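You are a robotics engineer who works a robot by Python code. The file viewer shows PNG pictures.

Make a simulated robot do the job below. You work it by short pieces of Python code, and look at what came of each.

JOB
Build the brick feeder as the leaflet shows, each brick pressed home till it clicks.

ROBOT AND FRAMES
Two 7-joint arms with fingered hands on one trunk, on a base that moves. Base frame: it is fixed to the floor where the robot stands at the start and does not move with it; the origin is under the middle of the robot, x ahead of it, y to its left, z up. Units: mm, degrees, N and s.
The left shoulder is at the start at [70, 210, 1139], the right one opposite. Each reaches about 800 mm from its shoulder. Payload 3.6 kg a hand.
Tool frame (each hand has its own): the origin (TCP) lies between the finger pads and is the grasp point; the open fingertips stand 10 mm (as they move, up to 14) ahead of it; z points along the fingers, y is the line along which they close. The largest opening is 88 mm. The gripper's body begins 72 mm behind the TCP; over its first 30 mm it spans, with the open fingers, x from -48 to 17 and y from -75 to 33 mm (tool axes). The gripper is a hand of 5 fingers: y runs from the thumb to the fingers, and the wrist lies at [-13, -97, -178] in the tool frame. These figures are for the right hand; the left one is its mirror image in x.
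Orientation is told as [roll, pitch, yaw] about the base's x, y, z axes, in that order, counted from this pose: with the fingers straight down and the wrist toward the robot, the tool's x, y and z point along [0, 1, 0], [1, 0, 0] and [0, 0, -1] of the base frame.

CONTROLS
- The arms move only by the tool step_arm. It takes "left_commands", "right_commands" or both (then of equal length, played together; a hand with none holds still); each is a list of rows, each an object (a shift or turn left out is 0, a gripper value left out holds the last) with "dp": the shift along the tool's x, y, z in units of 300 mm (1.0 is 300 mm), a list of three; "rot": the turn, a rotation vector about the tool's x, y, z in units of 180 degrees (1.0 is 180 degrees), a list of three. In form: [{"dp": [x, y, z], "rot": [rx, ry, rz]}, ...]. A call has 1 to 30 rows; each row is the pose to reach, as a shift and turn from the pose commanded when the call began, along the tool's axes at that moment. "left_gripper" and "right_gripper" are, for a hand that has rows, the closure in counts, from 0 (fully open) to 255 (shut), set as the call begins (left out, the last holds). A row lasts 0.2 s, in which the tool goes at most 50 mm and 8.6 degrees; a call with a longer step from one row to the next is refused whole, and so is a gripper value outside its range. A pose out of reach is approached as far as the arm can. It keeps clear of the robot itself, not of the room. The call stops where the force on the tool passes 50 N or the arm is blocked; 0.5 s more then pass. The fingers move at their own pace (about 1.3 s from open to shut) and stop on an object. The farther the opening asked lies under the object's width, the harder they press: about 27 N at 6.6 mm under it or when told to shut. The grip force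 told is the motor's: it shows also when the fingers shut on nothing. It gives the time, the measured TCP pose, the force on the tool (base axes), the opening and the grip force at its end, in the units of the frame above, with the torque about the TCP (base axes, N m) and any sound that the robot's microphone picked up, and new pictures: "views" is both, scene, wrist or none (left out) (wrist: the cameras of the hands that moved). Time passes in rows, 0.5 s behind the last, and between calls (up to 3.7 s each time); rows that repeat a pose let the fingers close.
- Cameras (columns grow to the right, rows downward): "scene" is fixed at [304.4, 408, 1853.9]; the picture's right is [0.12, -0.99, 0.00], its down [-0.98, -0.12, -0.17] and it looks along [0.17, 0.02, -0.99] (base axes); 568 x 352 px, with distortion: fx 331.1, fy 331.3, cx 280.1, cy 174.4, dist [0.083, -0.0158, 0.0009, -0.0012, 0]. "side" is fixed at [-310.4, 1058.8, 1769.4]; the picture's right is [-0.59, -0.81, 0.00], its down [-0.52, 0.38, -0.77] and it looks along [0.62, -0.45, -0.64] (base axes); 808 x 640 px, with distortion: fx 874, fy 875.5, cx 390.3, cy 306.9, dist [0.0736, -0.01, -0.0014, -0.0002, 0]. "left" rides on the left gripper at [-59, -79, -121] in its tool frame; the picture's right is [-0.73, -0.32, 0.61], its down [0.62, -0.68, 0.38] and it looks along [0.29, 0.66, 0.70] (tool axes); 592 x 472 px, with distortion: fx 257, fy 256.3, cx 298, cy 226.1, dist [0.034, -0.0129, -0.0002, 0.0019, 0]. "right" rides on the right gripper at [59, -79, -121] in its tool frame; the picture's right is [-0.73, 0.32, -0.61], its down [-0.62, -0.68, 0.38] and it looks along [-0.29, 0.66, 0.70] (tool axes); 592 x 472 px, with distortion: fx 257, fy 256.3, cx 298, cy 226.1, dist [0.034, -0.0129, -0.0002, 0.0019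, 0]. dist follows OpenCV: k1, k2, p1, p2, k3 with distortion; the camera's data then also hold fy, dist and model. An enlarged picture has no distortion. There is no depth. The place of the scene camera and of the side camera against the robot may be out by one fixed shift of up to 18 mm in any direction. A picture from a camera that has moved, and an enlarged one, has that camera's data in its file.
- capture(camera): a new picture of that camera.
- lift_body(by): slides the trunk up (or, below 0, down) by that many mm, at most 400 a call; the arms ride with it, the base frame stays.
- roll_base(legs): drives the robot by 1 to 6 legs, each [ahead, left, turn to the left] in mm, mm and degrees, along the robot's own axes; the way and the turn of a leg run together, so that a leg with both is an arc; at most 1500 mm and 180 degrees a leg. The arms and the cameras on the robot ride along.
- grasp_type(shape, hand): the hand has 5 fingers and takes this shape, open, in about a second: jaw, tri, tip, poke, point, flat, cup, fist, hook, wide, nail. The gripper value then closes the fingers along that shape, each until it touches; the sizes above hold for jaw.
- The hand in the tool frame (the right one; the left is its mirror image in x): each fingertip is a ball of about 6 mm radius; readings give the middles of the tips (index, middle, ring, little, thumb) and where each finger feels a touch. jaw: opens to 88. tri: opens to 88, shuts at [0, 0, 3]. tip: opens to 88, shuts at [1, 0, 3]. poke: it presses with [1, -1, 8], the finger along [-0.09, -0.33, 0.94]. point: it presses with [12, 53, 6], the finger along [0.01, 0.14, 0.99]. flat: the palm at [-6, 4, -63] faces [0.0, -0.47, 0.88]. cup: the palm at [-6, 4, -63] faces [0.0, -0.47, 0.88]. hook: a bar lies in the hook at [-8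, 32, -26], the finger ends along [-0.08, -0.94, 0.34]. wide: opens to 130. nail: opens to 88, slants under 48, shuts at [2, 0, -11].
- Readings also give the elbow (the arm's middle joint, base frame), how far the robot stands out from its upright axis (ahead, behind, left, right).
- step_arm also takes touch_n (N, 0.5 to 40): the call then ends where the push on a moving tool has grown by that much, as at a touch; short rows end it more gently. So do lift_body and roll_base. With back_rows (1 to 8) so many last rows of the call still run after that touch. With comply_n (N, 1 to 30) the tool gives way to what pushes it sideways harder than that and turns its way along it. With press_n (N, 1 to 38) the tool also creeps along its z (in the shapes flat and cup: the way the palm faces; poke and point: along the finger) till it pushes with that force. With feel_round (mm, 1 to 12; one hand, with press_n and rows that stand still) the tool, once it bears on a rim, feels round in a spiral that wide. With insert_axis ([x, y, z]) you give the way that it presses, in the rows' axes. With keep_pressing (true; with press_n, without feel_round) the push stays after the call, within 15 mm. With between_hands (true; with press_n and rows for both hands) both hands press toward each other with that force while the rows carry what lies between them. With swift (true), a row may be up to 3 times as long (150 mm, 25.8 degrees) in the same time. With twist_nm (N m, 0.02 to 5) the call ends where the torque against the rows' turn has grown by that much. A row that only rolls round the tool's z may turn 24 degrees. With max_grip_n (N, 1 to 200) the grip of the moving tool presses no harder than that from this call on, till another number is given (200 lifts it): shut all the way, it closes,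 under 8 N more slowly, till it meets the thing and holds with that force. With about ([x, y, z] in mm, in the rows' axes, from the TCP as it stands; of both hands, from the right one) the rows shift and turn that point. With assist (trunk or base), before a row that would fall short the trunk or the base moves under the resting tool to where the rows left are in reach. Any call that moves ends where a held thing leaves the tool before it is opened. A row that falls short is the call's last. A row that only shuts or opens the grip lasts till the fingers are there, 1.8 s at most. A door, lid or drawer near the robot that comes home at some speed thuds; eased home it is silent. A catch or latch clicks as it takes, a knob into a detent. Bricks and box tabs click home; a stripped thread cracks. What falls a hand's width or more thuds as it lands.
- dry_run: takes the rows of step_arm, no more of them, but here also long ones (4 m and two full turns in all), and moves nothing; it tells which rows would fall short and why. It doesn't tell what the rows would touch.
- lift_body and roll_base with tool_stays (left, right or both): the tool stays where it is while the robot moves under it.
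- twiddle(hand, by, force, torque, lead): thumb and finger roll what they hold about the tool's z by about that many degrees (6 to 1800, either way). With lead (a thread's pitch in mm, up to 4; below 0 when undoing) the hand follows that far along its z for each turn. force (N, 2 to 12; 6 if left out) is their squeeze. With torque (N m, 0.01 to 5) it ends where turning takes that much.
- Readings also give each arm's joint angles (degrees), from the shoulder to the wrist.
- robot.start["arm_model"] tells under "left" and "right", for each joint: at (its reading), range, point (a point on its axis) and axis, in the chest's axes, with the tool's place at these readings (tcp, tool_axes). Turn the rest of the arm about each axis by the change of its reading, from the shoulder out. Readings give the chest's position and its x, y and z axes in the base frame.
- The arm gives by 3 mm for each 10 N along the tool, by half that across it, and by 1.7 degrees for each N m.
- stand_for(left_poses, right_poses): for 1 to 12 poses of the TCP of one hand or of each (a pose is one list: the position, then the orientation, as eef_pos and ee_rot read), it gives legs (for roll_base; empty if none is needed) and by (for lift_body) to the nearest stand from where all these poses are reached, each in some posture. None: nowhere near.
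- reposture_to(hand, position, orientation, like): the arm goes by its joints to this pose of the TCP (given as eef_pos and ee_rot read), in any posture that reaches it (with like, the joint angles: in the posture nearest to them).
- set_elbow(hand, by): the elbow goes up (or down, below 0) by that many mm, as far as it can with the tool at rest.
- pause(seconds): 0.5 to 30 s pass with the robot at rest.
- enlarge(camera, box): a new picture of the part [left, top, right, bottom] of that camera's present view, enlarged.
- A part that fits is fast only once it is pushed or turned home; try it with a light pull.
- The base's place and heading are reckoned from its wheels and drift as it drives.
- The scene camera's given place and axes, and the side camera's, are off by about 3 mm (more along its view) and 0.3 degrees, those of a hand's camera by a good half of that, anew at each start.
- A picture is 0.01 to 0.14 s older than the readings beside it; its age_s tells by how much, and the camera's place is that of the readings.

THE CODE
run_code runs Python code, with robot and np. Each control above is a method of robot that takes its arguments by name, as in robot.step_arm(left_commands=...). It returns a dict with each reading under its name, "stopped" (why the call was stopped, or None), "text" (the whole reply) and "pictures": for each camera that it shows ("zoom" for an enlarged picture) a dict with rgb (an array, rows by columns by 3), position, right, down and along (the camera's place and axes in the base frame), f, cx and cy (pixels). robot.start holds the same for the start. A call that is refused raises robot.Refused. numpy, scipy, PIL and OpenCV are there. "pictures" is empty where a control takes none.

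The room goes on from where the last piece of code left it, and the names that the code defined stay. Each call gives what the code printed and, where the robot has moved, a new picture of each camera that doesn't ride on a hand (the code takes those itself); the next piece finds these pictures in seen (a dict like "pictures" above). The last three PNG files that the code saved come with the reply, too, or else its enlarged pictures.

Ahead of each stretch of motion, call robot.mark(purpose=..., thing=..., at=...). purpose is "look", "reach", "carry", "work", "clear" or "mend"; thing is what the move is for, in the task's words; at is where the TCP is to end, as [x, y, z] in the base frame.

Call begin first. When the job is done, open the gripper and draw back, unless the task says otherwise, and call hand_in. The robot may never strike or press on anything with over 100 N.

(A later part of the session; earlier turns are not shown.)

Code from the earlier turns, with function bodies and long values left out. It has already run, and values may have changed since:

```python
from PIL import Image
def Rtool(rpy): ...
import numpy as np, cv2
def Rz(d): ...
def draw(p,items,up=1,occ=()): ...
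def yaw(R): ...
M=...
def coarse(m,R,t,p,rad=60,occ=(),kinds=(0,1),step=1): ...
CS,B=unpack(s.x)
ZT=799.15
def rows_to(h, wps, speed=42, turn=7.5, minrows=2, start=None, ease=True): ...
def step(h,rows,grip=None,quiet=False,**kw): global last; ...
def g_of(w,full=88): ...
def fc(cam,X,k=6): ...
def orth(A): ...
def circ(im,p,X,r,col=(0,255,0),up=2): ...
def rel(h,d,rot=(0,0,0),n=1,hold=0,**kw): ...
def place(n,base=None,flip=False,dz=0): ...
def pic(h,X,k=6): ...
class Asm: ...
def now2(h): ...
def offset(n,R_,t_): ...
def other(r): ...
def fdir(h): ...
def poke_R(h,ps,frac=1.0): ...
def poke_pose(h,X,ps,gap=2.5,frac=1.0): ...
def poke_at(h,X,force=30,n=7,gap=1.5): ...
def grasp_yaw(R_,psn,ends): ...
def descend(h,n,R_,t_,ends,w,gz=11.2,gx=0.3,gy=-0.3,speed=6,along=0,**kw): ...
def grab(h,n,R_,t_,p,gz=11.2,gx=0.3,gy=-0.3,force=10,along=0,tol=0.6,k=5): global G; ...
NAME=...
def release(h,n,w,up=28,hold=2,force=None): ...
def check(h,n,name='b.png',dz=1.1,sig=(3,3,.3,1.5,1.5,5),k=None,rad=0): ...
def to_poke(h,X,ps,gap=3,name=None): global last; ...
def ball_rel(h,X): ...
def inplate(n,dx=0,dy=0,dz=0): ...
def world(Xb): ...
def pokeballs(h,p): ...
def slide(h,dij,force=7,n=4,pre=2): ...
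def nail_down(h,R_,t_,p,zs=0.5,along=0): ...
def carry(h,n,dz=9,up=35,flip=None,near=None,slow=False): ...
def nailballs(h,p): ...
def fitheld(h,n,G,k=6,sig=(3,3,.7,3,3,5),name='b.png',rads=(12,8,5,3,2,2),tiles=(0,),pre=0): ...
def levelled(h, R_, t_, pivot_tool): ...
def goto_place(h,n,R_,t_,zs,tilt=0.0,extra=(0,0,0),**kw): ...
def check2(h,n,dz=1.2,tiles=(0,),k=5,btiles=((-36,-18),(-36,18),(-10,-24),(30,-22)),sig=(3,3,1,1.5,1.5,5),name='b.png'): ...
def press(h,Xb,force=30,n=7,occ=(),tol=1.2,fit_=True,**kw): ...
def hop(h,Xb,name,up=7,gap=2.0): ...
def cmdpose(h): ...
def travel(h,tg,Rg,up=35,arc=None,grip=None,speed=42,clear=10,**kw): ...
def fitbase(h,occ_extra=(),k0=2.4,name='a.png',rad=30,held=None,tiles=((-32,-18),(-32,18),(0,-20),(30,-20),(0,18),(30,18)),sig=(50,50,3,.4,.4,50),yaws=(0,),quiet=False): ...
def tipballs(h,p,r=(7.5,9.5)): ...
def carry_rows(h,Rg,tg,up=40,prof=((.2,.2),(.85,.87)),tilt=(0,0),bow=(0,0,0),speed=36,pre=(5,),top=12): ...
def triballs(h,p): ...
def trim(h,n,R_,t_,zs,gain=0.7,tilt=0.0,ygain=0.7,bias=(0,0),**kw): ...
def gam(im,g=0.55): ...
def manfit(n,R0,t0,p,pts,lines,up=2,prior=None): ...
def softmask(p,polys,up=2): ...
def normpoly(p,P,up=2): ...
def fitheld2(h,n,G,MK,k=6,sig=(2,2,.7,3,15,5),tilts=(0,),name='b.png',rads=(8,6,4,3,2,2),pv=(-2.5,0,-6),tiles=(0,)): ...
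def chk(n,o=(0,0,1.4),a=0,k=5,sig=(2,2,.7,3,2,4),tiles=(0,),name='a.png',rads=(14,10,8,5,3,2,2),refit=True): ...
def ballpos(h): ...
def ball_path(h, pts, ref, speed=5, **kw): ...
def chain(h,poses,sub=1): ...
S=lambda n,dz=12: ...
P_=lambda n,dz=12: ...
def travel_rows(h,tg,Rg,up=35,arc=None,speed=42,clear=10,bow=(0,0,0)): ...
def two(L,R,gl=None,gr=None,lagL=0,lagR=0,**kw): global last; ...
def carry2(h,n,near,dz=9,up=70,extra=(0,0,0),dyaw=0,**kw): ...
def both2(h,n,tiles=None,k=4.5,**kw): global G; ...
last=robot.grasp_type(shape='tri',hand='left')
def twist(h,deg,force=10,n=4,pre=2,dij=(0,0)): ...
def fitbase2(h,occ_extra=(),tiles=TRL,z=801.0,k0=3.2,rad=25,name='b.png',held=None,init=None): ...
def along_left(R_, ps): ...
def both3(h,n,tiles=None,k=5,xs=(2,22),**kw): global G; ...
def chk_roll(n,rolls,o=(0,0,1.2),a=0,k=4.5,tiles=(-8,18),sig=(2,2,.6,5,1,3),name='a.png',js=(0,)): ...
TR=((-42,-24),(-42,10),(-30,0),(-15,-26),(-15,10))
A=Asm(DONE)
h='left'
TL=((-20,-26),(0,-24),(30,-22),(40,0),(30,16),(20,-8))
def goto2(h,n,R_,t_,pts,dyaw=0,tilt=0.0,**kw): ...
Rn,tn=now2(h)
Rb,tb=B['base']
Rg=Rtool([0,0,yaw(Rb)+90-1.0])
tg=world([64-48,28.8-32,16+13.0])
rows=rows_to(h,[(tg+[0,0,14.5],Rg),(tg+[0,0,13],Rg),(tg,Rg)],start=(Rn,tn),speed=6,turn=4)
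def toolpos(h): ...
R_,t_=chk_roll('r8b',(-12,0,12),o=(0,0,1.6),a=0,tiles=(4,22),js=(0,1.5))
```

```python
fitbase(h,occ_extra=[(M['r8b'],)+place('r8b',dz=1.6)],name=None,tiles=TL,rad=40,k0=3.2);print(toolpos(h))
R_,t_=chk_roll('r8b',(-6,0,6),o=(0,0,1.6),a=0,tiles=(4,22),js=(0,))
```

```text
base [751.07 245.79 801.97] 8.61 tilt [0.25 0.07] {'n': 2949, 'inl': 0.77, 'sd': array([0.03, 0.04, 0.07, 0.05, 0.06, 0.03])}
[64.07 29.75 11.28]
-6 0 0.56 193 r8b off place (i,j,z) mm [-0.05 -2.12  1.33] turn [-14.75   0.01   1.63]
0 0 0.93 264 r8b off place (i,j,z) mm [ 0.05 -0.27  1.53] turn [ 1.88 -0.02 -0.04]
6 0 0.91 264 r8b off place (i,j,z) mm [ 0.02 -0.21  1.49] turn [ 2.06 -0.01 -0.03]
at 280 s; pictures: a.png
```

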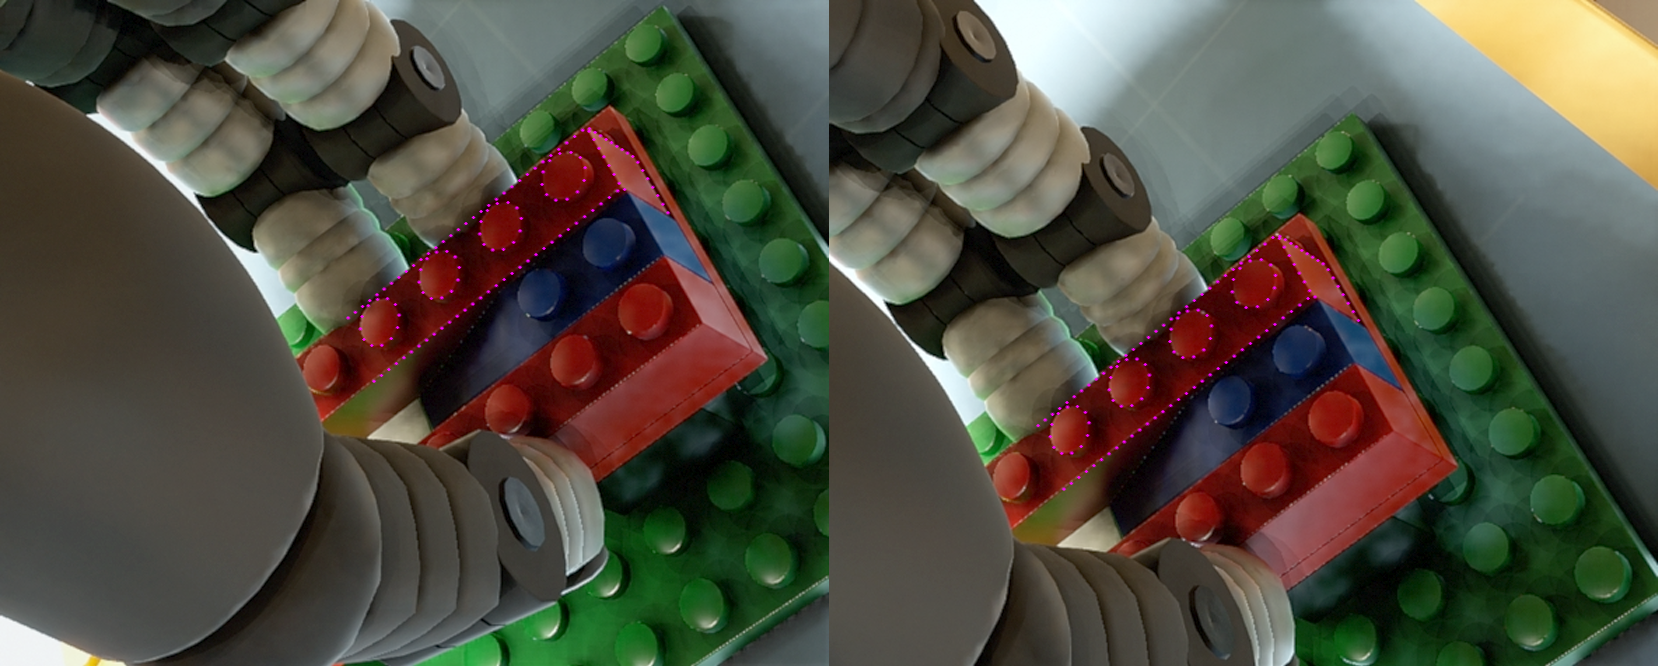

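```python
ps0=yaw(B['base'][0])+90;print(ps0)
print('L w6 narrow, b6 ends');chain('left',[(S('r8b',50),ps0),(P_('w6',60),3),(P_('w6'),3),(P_('w6',60),3),(S('w6'),ps0),(S('w6',50),ps0),(P_('b6',60),-64.5),(P_('b6'),-64.5),(P_('b6',60),-64.5),(S('b6',40),ps0-90),(S('b6'),ps0-90)])
print('L b6 narrow, w6 ends');chain('left',[(S('r8b',50),ps0),(P_('b6',60),25.5),(P_('b6'),25.5),(P_('b6',60),25.5),(S('b6'),ps0),(S('b6',50),ps0),(P_('w6',60),-87),(P_('w6'),-87),(P_('w6',60),-87),(S('w6',40),ps0-90),(S('w6'),ps0-90)])
print('L bpl ends');chain('left',[(S('r8b',50),ps0),(P_('bpl',60),-44),(P_('bpl',-4),-44)])
print('L bpl narrow');chain('left',[(S('r8b',50),ps0),(P_('bpl',60),46),(P_('bpl',-4),46)])
print('L y3 ends');chain('left',[(S('r8b',50),ps0),(P_('y3',60),-81),(P_('y3'),-81),(P_('y3',60),-81),(S('y3'),ps0)])
print('R w6 ends');chain('right',[(P_('w6',80)+[0,-120,0],50),(P_('w6',80),93),(P_('w6'),93),(P_('w6',70),93),(S('w6',60),ps0+90),(S('w6',12),ps0+90)])
```

```text
8.610145348076955
L w6 narrow, b6 ends
every row is in reach
left fingertips at the last pose, as now bent (base frame): [[735.0, 220.0, 834.0], [750.0, 223.0, 835.0], [760.0, 243.0, 890.0], [769.0, 246.0, 895.0], [737.0, 253.0, 835.0]]
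L b6 narrow, w6 ends
left hand would fall short: row 2, 4, 10, 11 (row 2: joint 4, 6 at its end (1 is at the shoulder); short by 21.0 mm and 1.0 degrees; the last pose is in reach with the trunk moved by -100.0 mm; with assist the robot looks for a place from which the rows are in reach)
left fingertips at the last pose, as now bent (base frame): [[751.0, 223.0, 834.0], [766.0, 225.0, 835.0], [776.0, 246.0, 890.0], [785.0, 248.0, 895.0], [753.0, 255.0, 835.0]]
L bpl ends
left hand would fall short: row 2, 3 (row 2: joint 6 at its end (1 is at the shoulder); short by 31.0 mm and 2.0 degrees; no clear posture reaches the last pose from here; it does with the base 71.0 mm ahead and 71.0 to the left; it does with the tool turned by [30.0, 1.0, 0.0] degrees about the base axes; with assist the robot looks for a place from which the rows are in reach)
left fingertips at the last pose, as now bent (base frame): [[414.0, 865.0, 789.0], [425.0, 876.0, 790.0], [420.0, 899.0, 845.0], [426.0, 906.0, 850.0], [396.0, 893.0, 790.0]]
L bpl narrow
every row is in reach
left fingertips at the last pose, as now bent (base frame): [[424.0, 885.0, 789.0], [413.0, 896.0, 790.0], [391.0, 891.0, 845.0], [383.0, 897.0, 850.0], [397.0, 867.0, 790.0]]
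L y3 ends
every row is in reach
left fingertips at the last pose, as now bent (base frame): [[767.0, 204.0, 834.0], [765.0, 219.0, 835.0], [744.0, 229.0, 890.0], [742.0, 238.0, 895.0], [735.0, 206.0, 835.0]]
R w6 ends
right hand would fall short: row 2, 3, 4, 5, 6 (row 2: the arm would meet the other arm; short by 117.0 mm and 42.0 degrees; another posture of the arm reaches the last pose; with assist the robot looks for a place from which the rows are in reach)
right fingertips at the last pose, as now bent (base frame): [[752.0, 239.0, 838.0], [761.0, 237.0, 881.0], [775.0, 236.0, 887.0], [785.0, 236.0, 893.0], [749.0, 235.0, 875.0]]
at 283 s; pictures: scene, side
```

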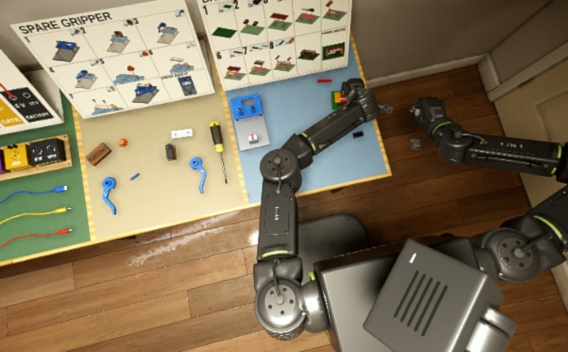

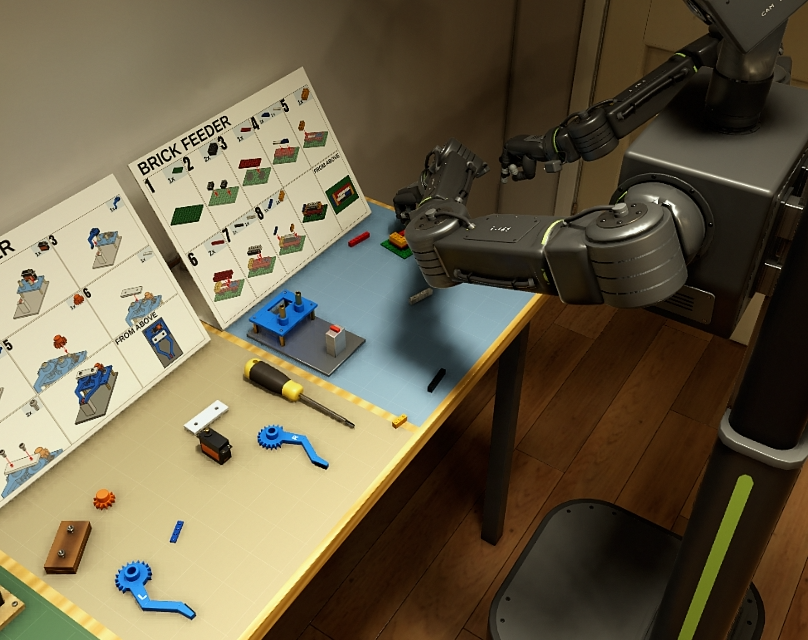

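```python
Rn,tn=now2(h);Rb=B['base'][0]
robot.mark(purpose='clear',thing=NAME['r8b'],at=(tn+[0,0,24]).tolist())
rows=[dict(dp=(Rn.T@Rb@np.array(q)/300).tolist()) for q in[(0,0,.8),(0,0,1.5),(0,0,5),(0,0,13),(0,0,24)]]
r=step(h,rows,grip=g_of(36))
fitbase(h,occ_extra=[(M['r8b'],)+place('r8b',dz=1.6)],name=None,tiles=TL,rad=40,k0=3.0)
R_,t_=chk_roll('r8b',(-10,0,8),o=(0,0,1.5),a=0,tiles=(-6,20),js=(0,))
```

```text
t 288.0 stop None pos [750.4, 230.2, 853.5] rot [-0.2, -0.2, 8.2] F [-0.2, -0.6, 0.7] M [0.0, -0.03, 0.0] gap 35.0 grip 0.1
  tips [[-6.8, 24.2, 3.0], [7.9, 24.4, 2.6], [20.7, -6.3, -46.4], [29.2, -7.1, -51.8], [-0.5, -24.5, 2.9]] q [66.8, -5.2, -85.9, 64.8, 32.8, -67.2, 65.9]
   left joints allow a turn about the tool's z of [80.0, -40.0]
base [749.55 243.98 800.69] 8.21 tilt [0.24 0.06] {'n': 3921, 'inl': 0.81, 'sd': array([0.03, 0.03, 0.07, 0.05, 0.04, 0.03])}
-10 0 0.7 302 r8b off place (i,j,z) mm [-0.12 -0.03  1.49] turn [-10.23   0.25   0.58]
0 0 0.64 355 r8b off place (i,j,z) mm [0.   2.54 1.93] turn [13.86  0.32 -1.02]
8 0 0.9 346 r8b off place (i,j,z) mm [-0.03  0.01  1.46] turn [2.86 0.22 0.07]
at 288 s; pictures: scene, side, a.png
```

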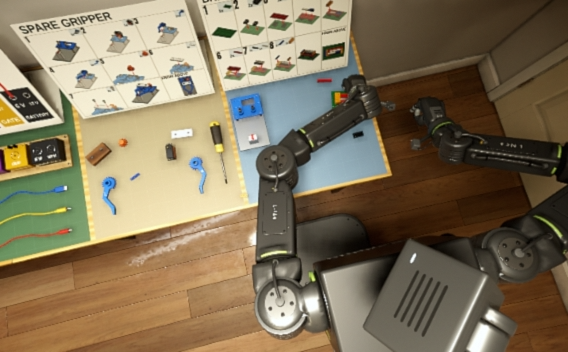

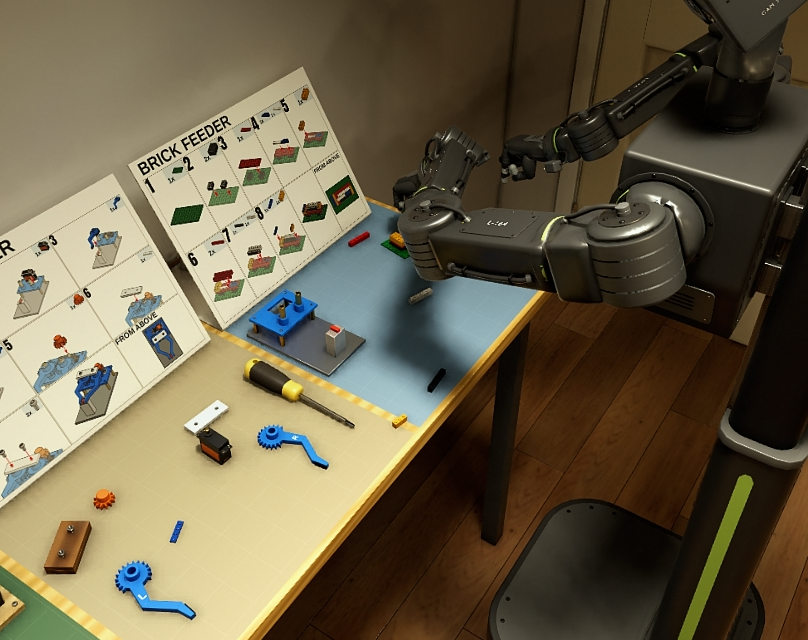

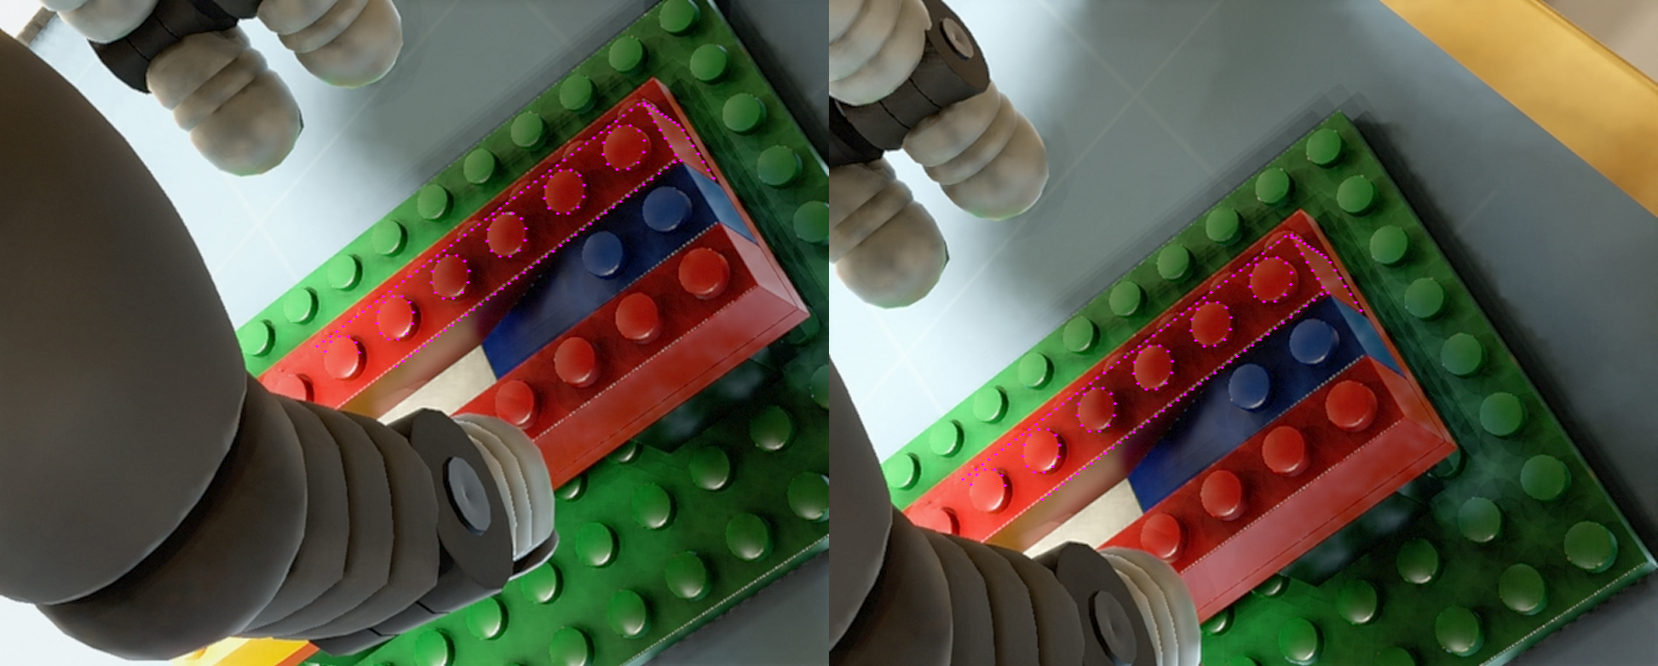

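```python
ref=place('r8b',(np.eye(3),np.zeros(3)))[1]
tgR,RgR=poke_pose('right',world(ref+[0,-.5,12.6]),9,gap=6)
L=travel_rows('left',np.array([570,385,858.]),Rtool([0,0,3]),up=10,clear=4)
Rn,tn=now2('right');R=rows_to('right',[(tgR+[-8,-40,30],RgR),(tgR,RgR)],start=(Rn,tn),speed=30)
robot.mark(purpose='work',thing=NAME['r8b'],at=(tgR-[0,0,7]).tolist())
r=two(L,R,gl=g_of(24),lagR=3)
h='right'
fitbase2(h,occ_extra=[(M['r8b'],)+place('r8b',dz=1.4)],tiles=TR,name=None)
R_,t_=chk_roll('r8b',(0,4),tiles=(-16,),k=5,o=(0,0,1.4),sig=(.5,.4,.8,5,1,1));print(ballpos(h)-ref)
```

```text
11 rows
t 291.3 stop None pos [570.8, 383.8, 859.1] rot [-0.1, 0.2, 3.4] F [-0.4, -0.4, 0.1] M [-0.04, 0.03, 0.0] gap 24.3 grip 0.0
  tips [[-7.1, 18.3, 2.8], [7.9, 18.3, 3.3], [20.9, -6.4, -45.7], [30.5, -7.2, -52.7], [-0.8, -18.7, 1.8]] q [67.3, 40.4, -93.8, 121.7, 29.9, -70.6, 74.2]
   left joints allow a turn about the tool's z of [200.0, -120.0]
   right joints allow a turn about the tool's z of [70.0, -360.0]
t 291.3 stop None pos [752.2, 234.1, 845.0] rot [5.2, -19.2, 8.3] F [0.9, -0.5, -0.3] M [-0.04, -0.03, -0.01] gap 0.1 grip 0.0
  tips [[1.7, -0.5, 2.3], [-7.5, -3.1, -40.1], [-20.6, -5.7, -45.8], [-30.6, -7.7, -52.6], [4.7, -3.1, -33.7]] q [72.3, 39.5, -105.7, 105.8, 7.4, -70.2, 108.9]
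   left joints allow a turn about the tool's z of [200.0, -120.0]
   right joints allow a turn about the tool's z of [70.0, -360.0]
base [750.95 244.71 799.44] 8.45 tilt [-0.06  0.39] {'n': 4027, 'inl': 0.78, 'sd': array([0.06, 0.02, 0.07, 0.04, 0.06, 0.03])}
0 0 0.91 106 r8b off place (i,j,z) mm [ 0.11 -0.05  1.26] turn [ 1.77  0.05 -0.1 ]
4 0 0.9 105 r8b off place (i,j,z) mm [ 0.11 -0.04  1.26] turn [ 1.85  0.05 -0.11]
[ 1.12 -3.31 26.02]
at 291 s; pictures: scene, side, a.png
```

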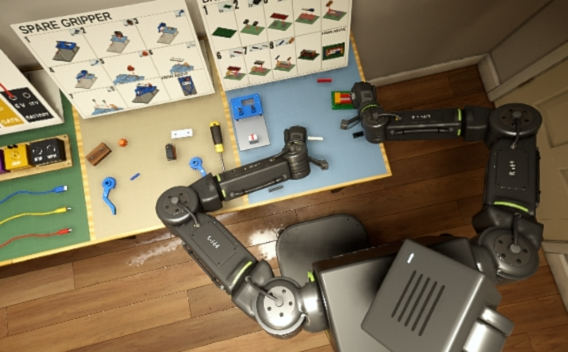

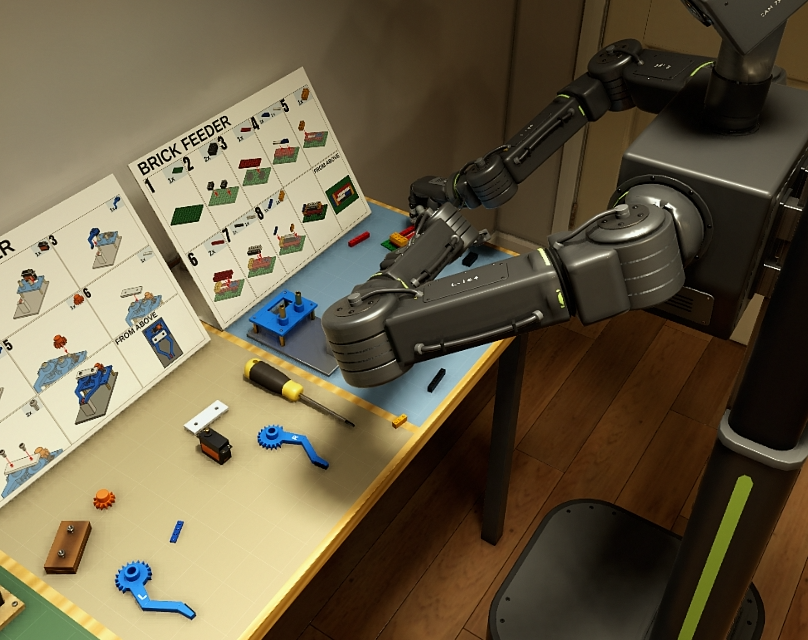

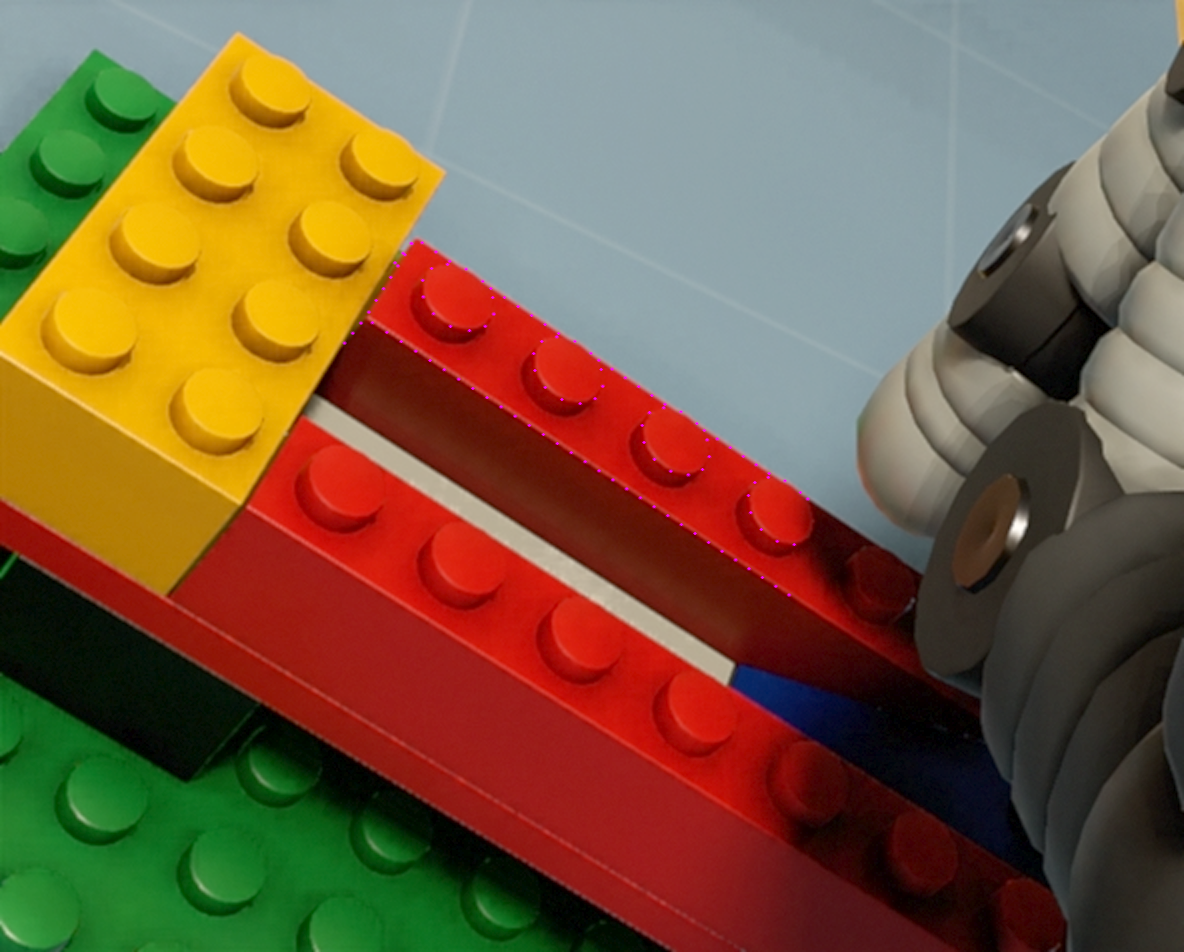

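```python
r=ball_path(h,[(0,-0.6,21),(0,-0.5,18.2)],ref,speed=6,quiet=True)
fitbase2(h,occ_extra=[(M['r8b'],)+place('r8b',dz=1.4)],tiles=TR,name=None);b=ballpos(h)-ref;print(b,last['right_fingertips'][0])
if abs(b[1]+.5)>0.9:
    r=ball_path(h,[(b[0],-0.5,17.6)],ref,speed=6,quiet=True);fitbase2(h,occ_extra=[(M['r8b'],)+place('r8b',dz=1.4)],tiles=TR,name=None);b=ballpos(h)-ref;print(b)
p=pic(h,world(ref+[0,0,12]),6);im=draw(p,[(A,)+B['base']],2,occ=tipballs(h,p));circ(im,p,world(ref+b),6);Image.fromarray(gam(im,.7)).save('a.png')
```

```text
base [751.06 245.8  801.03] 8.32 tilt [-0.14  0.39] {'n': 3819, 'inl': 0.78, 'sd': array([0.06, 0.02, 0.07, 0.04, 0.05, 0.03])}
[-0.77 -0.11 17.48] [1.7, -0.5, 2.3]
at 292 s; pictures: scene, side, a.png
```

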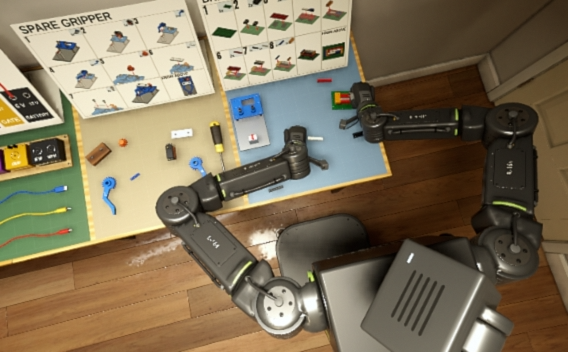

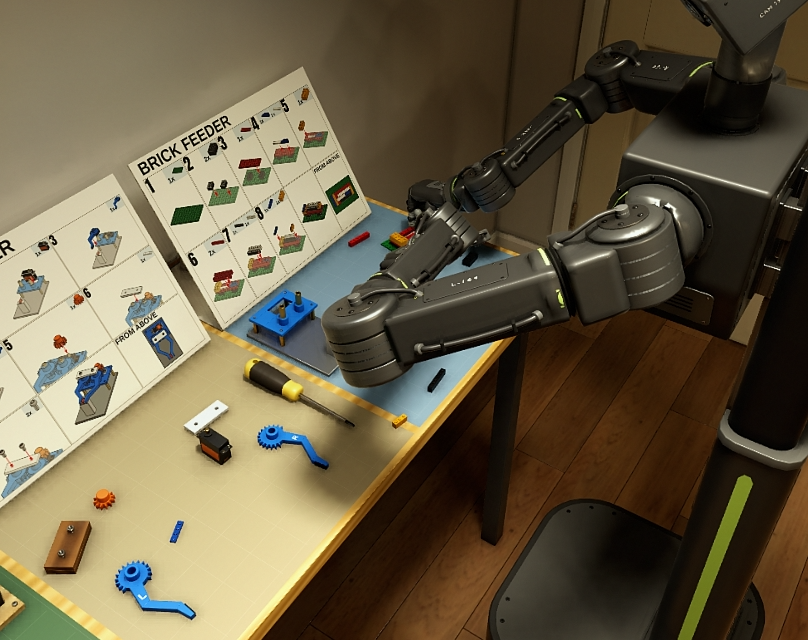

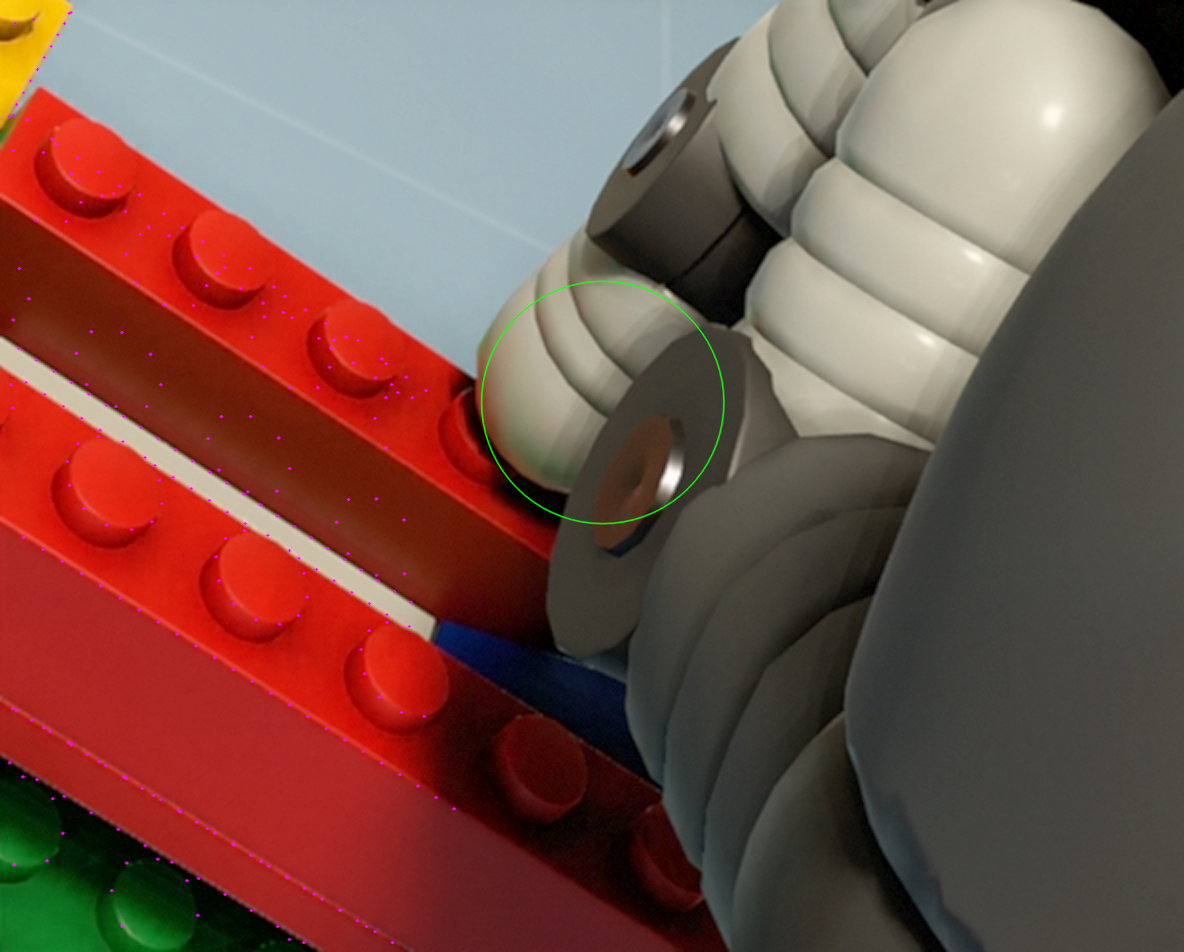

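```python
def press_at(h,dij,force=38,n=8,dend=(0,0)):
    Rn,tn=now2(h);Rb=B['base'][0];d=Rn.T@Rb@np.array([dij[0],dij[1],0.]);e=Rn.T@Rb@np.array([dend[0],dend[1],0.])
    if np.hypot(*dij)>.5: step(h,[dict(dp=(d/300).tolist())],quiet=True)
    r=step(h,[dict(dp=(e*(k+1)/n/300).tolist()) for k in range(n)],press_n=force);other(r);return r
r=press_at(h,(1.5,-1.3),38,8,dend=(0,-0.6))
fitbase2(h,occ_extra=[(M['r8b'],)+place('r8b',dz=.6)],tiles=TR,name=None)
R_,t_=chk_roll('r8b',(-8,0,4),tiles=(-16,),k=5,o=(0,0,.4),sig=(.3,.3,.8,5,1,1));print(ballpos(h)-ref)
```

```text
t 294.7 stop None pos [753.3, 237.4, 806.9] rot [5.2, -17.8, 8.2] F [2.0, 2.4, 29.3] M [-0.32, 1.18, -0.06] gap 0.1 grip 0.0
  tips [[2.4, -0.2, 2.1], [-7.5, -3.1, -40.1], [-20.6, -5.7, -45.8], [-30.6, -7.7, -52.6], [4.5, -1.1, -36.9]] q [68.6, 36.9, -106.4, 99.2, 5.4, -66.2, 110.8]
   right_touch [[3.0, 0.1, 8.6], None, None, None, [-1.0, -31.4, -32.1]]
   right joints allow a turn about the tool's z of [20.0, -350.0]
[]
base [750.81 239.83 801.5 ] 7.04 tilt [0.01 0.05] {'n': 510, 'inl': 0.57, 'sd': array([0.2 , 0.1 , 0.22, 0.17, 0.18, 0.21])}
-8 0 0.5 8 r8b off place (i,j,z) mm [-0.01 -0.01  0.31] turn [-9.01 -0.02 -0.01]
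0 0 0.88 8 r8b off place (i,j,z) mm [0.   0.   0.42] turn [ 0.31  0.04 -0.01]
4 0 1.0 8 r8b off place (i,j,z) mm [-0.    0.01  0.55] turn [ 3.6   0.09 -0.06]
[ -7.32  -0.66 -12.65]
at 295 s; pictures: scene, side, a.png
```

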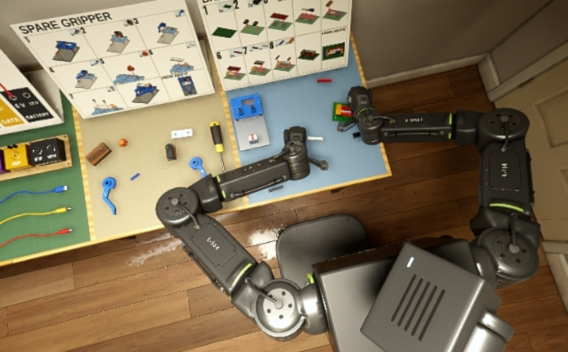

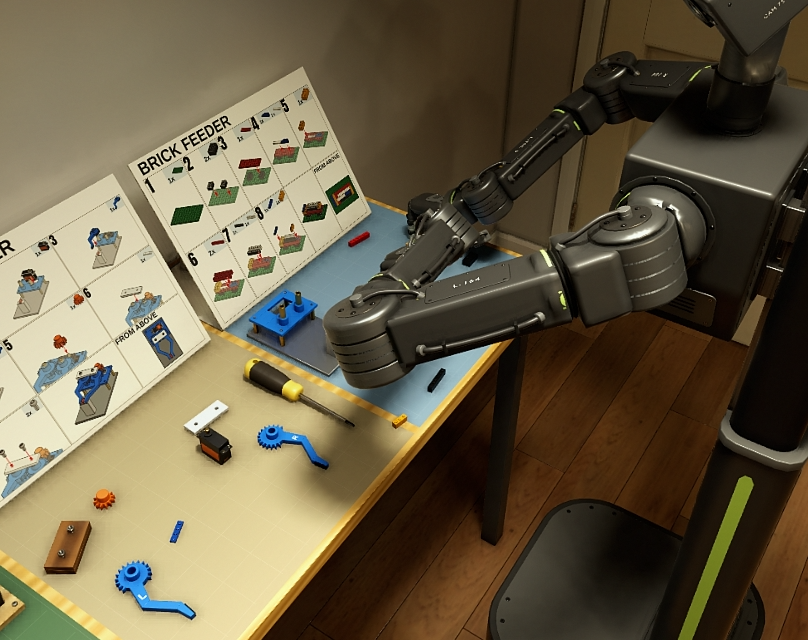

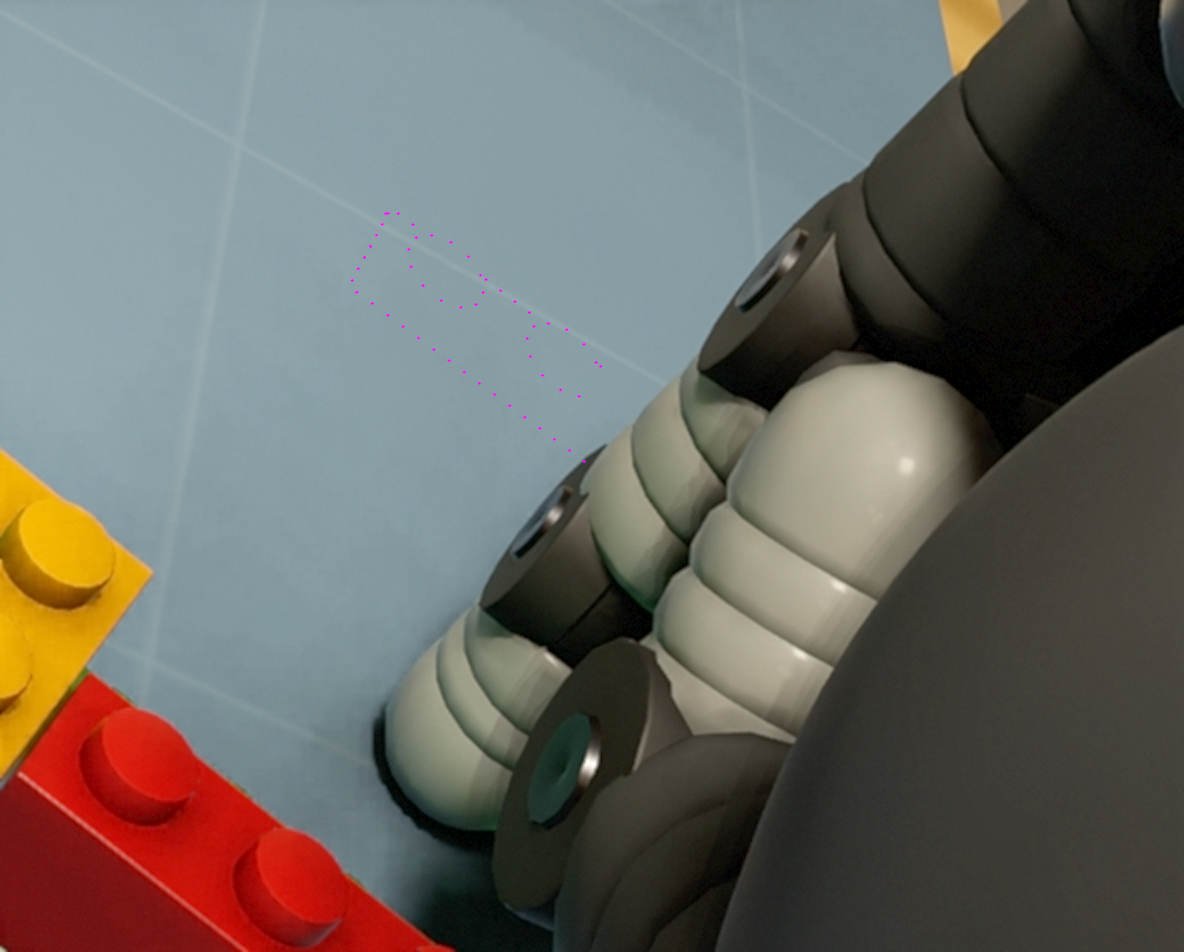

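```python
Rn,tn=now2(h);print(tn)
robot.mark(purpose='mend',thing=NAME['r8b'],at=(tn+[0,0,40]).tolist())
r=step(h,[dict(dp=(Rn.T@np.array([0,0,z])/300).tolist()) for z in(8,17,28,40,50,54)])
pz=fc('scene',np.array([730,240,810.]),5);Image.fromarray(pz['rgb']).resize((1136,704),Image.BICUBIC).save('b.png')
p=pic(h,np.array([725,245,812.]),2.4);Image.fromarray(gam(p['rgb'],.7)).resize((1184,952),Image.BICUBIC).save('a.png')
```

```text
[754.2  236.95 806.7 ]
t 296.4 stop None pos [752.5, 233.6, 849.7] rot [5.2, -19.2, 8.3] F [0.1, 0.0, -0.6] M [0.0, 0.02, -0.01] gap 0.1 grip 0.0
  tips [[2.4, -0.2, 2.1], [-7.5, -3.1, -40.1], [-20.6, -5.7, -45.8], [-30.6, -7.7, -52.6], [4.9, -2.2, -33.6]] q [72.2, 40.0, -105.1, 106.4, 7.6, -70.5, 108.4]
   right joints allow a turn about the tool's z of [70.0, -360.0]
   heard click
at 296 s; pictures: scene, side, b.png, a.png
```

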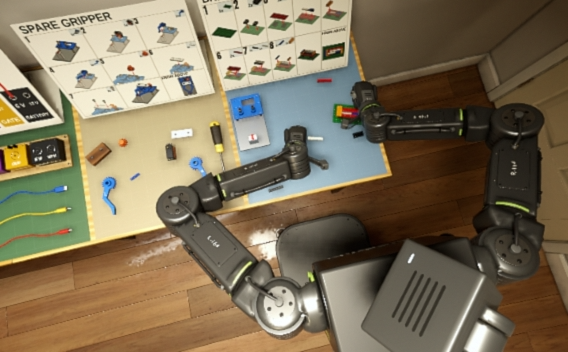

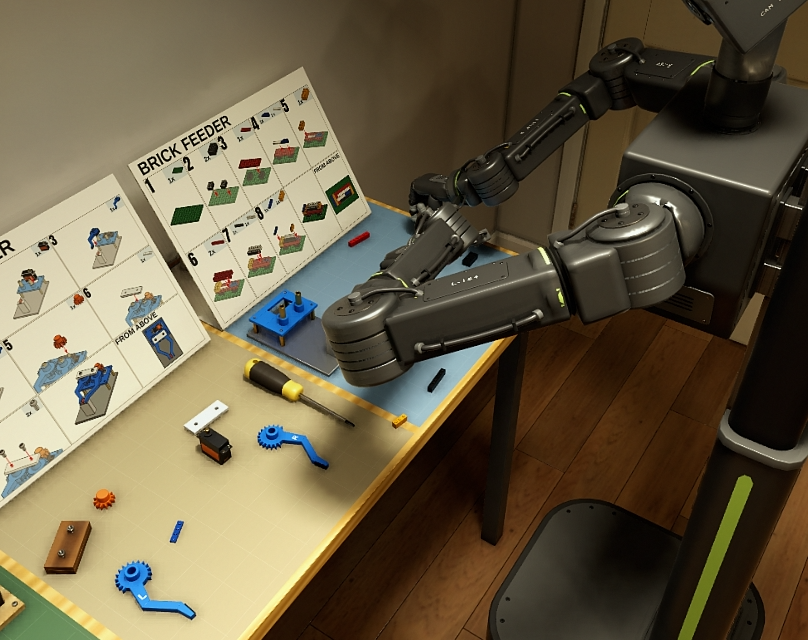

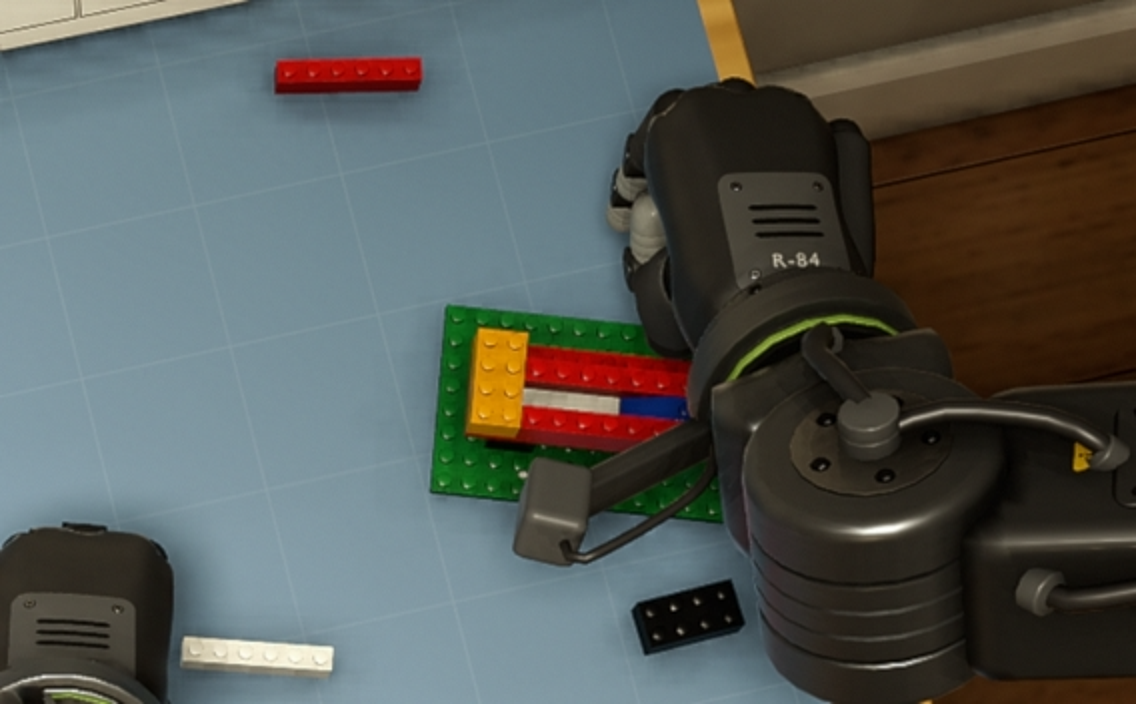

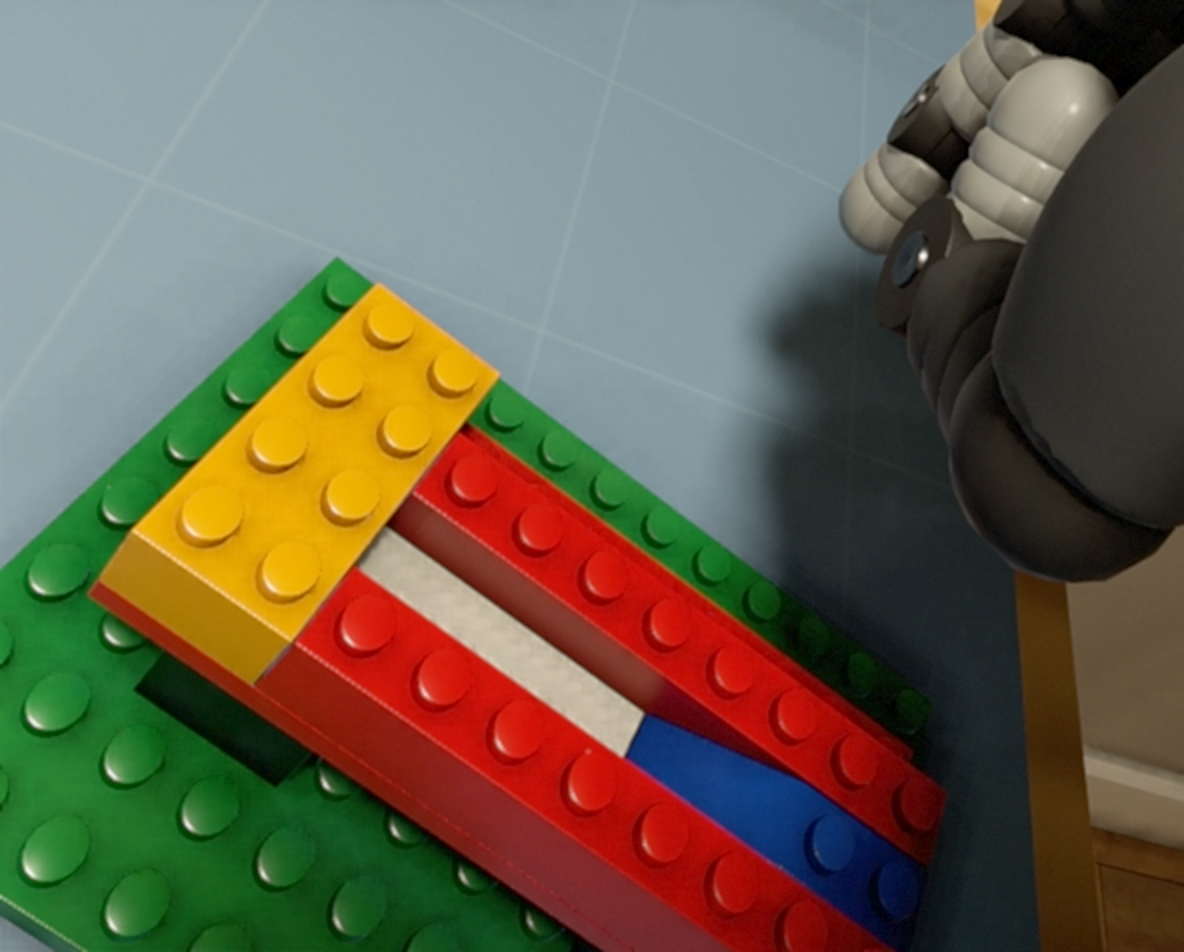

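```python
DONE=['blk1','blk2','red','slope','tile','y24','r8a','r8b'];A=Asm(DONE)
best=None
pz=fc('scene',np.array([712,240,810.]),6)
for a in(-4,0,4):
    t1,s_=coarse(A,Rz(a-90),np.array([710,240,ZT]),pz,rad=60)
    print(a,t1,s_)
    if best is None or s_>best[0]:best=(s_,a,t1)
B['base']=(Rz(best[1]-90),best[2]+[0,0,1.5])
Rb,tb,p0=fitbase(h,rad=60,yaws=(-3,-1.5,0,1.5,3),k0=2.2,name='b.png',tiles=((-36,-18),(-36,18),(0,-14),(28,-10),(0,20),(30,18)))
for n in('r8a','r8b'):
    R_,t_=chk_roll(n,(0,),tiles=(-16,16),k=4,o=(0,0,.3),sig=(.3,.3,.8,3,1,1))
```

```text
-4 [702.52 236.04 799.12] 5.76454507767081
0 [702.95 237.17 799.12] 6.426798801736948
4 [703.51 237.23 799.12] 6.139325869184551
base [703.51 234.44 800.65] 1.37 tilt [-0.06  0.34] {'n': 3033, 'inl': 0.73, 'sd': array([0.02, 0.02, 0.04, 0.04, 0.03, 0.02])}
Traceback (most recent call last):
  File "code171", line 11, in <module>
    R_,t_=chk_roll(n,(0,),tiles=(-16,16),k=4,o=(0,0,.3),sig=(.3,.3,.8,3,1,1))
          ~~~~~~~~^^^^^^^^^^^^^^^^^^^^^^^^^^^^^^^^^^^^^^^^^^^^^^^^^^^^^^^^^^^
  File "code147", line 7, in chk_roll
    R_,t_,inf=fit(M[n],R_,t_,ps,occ=oc,sig=sig,rads=(8,6,4,3,2,2),axes=Rb);print(ro,j,inf['inl'],inf['n'],end=' ');offset(n,R_,t_)
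              ~~~^^^^^^^^^^^^^^^^^^^^^^^^^^^^^^^^^^^^^^^^^^^^^^^^^^^^^^^^^
ValueError: need at least one array to concatenate
at 296 s; pictures: b.png
```

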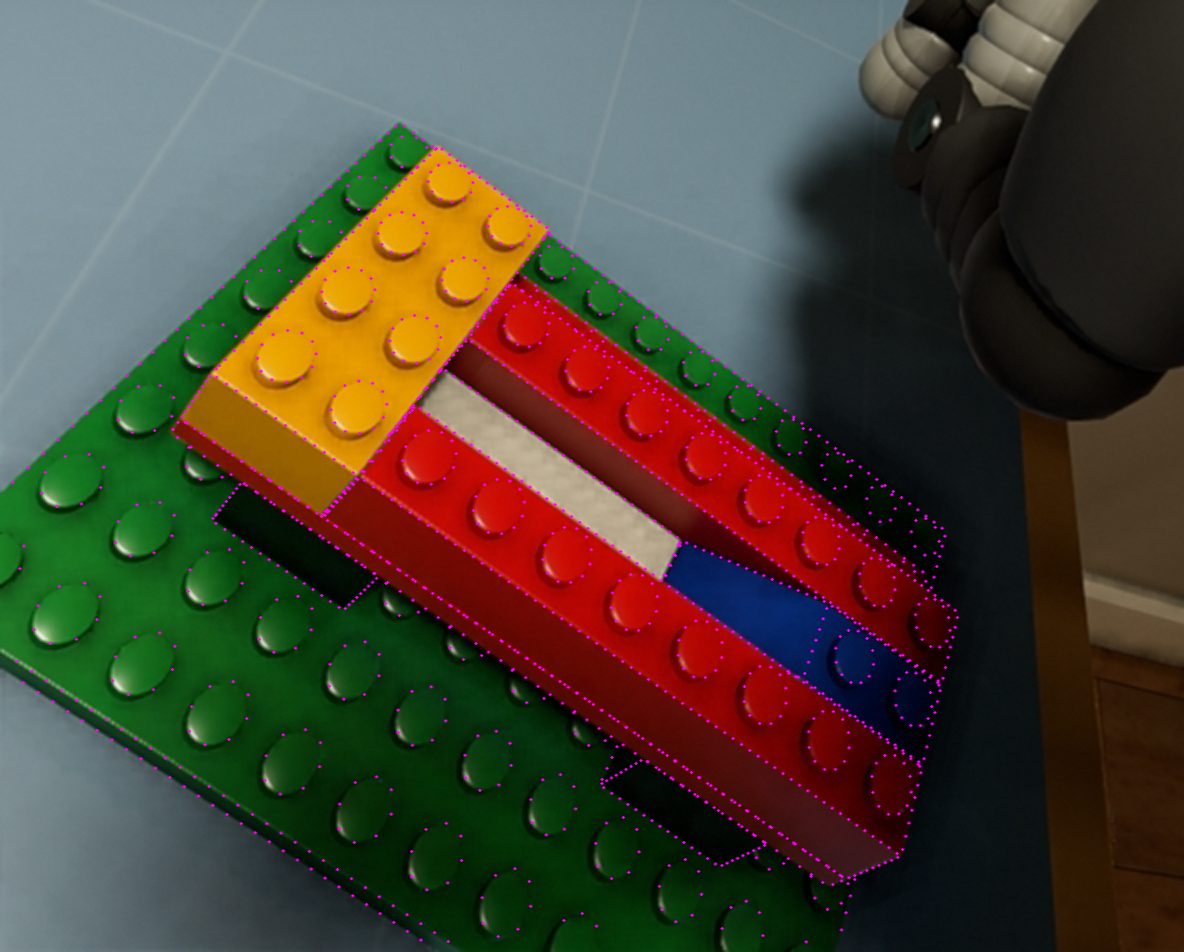

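```python
def seated(n,tiles=(-16,16),k=4,**kw):
    global A
    A=Asm([d for d in DONE if d!=n])
    try: r=chk_roll(n,(0,),tiles=tiles,k=k,o=(0,0,.4),sig=(.2,.2,.9,3,1,1),**kw)
    finally: A=Asm(DONE)
    return r
seated('r8a');seated('r8b')
p=pic(h,world([24,4,24]),6);Image.fromarray(gam(p['rgb'],.6)).resize((1184,952),Image.BICUBIC).save('b.png')
```

```text
0 0 0.87 485 r8a off place (i,j,z) mm [ 0.1  -0.05 -0.22] turn [-0.94 -0.23 -0.11]
0 0 0.86 388 r8b off place (i,j,z) mm [ 0.06 -0.05 -0.12] turn [-0.56  0.05  0.05]
at 296 s; pictures: a.png, b.png
```

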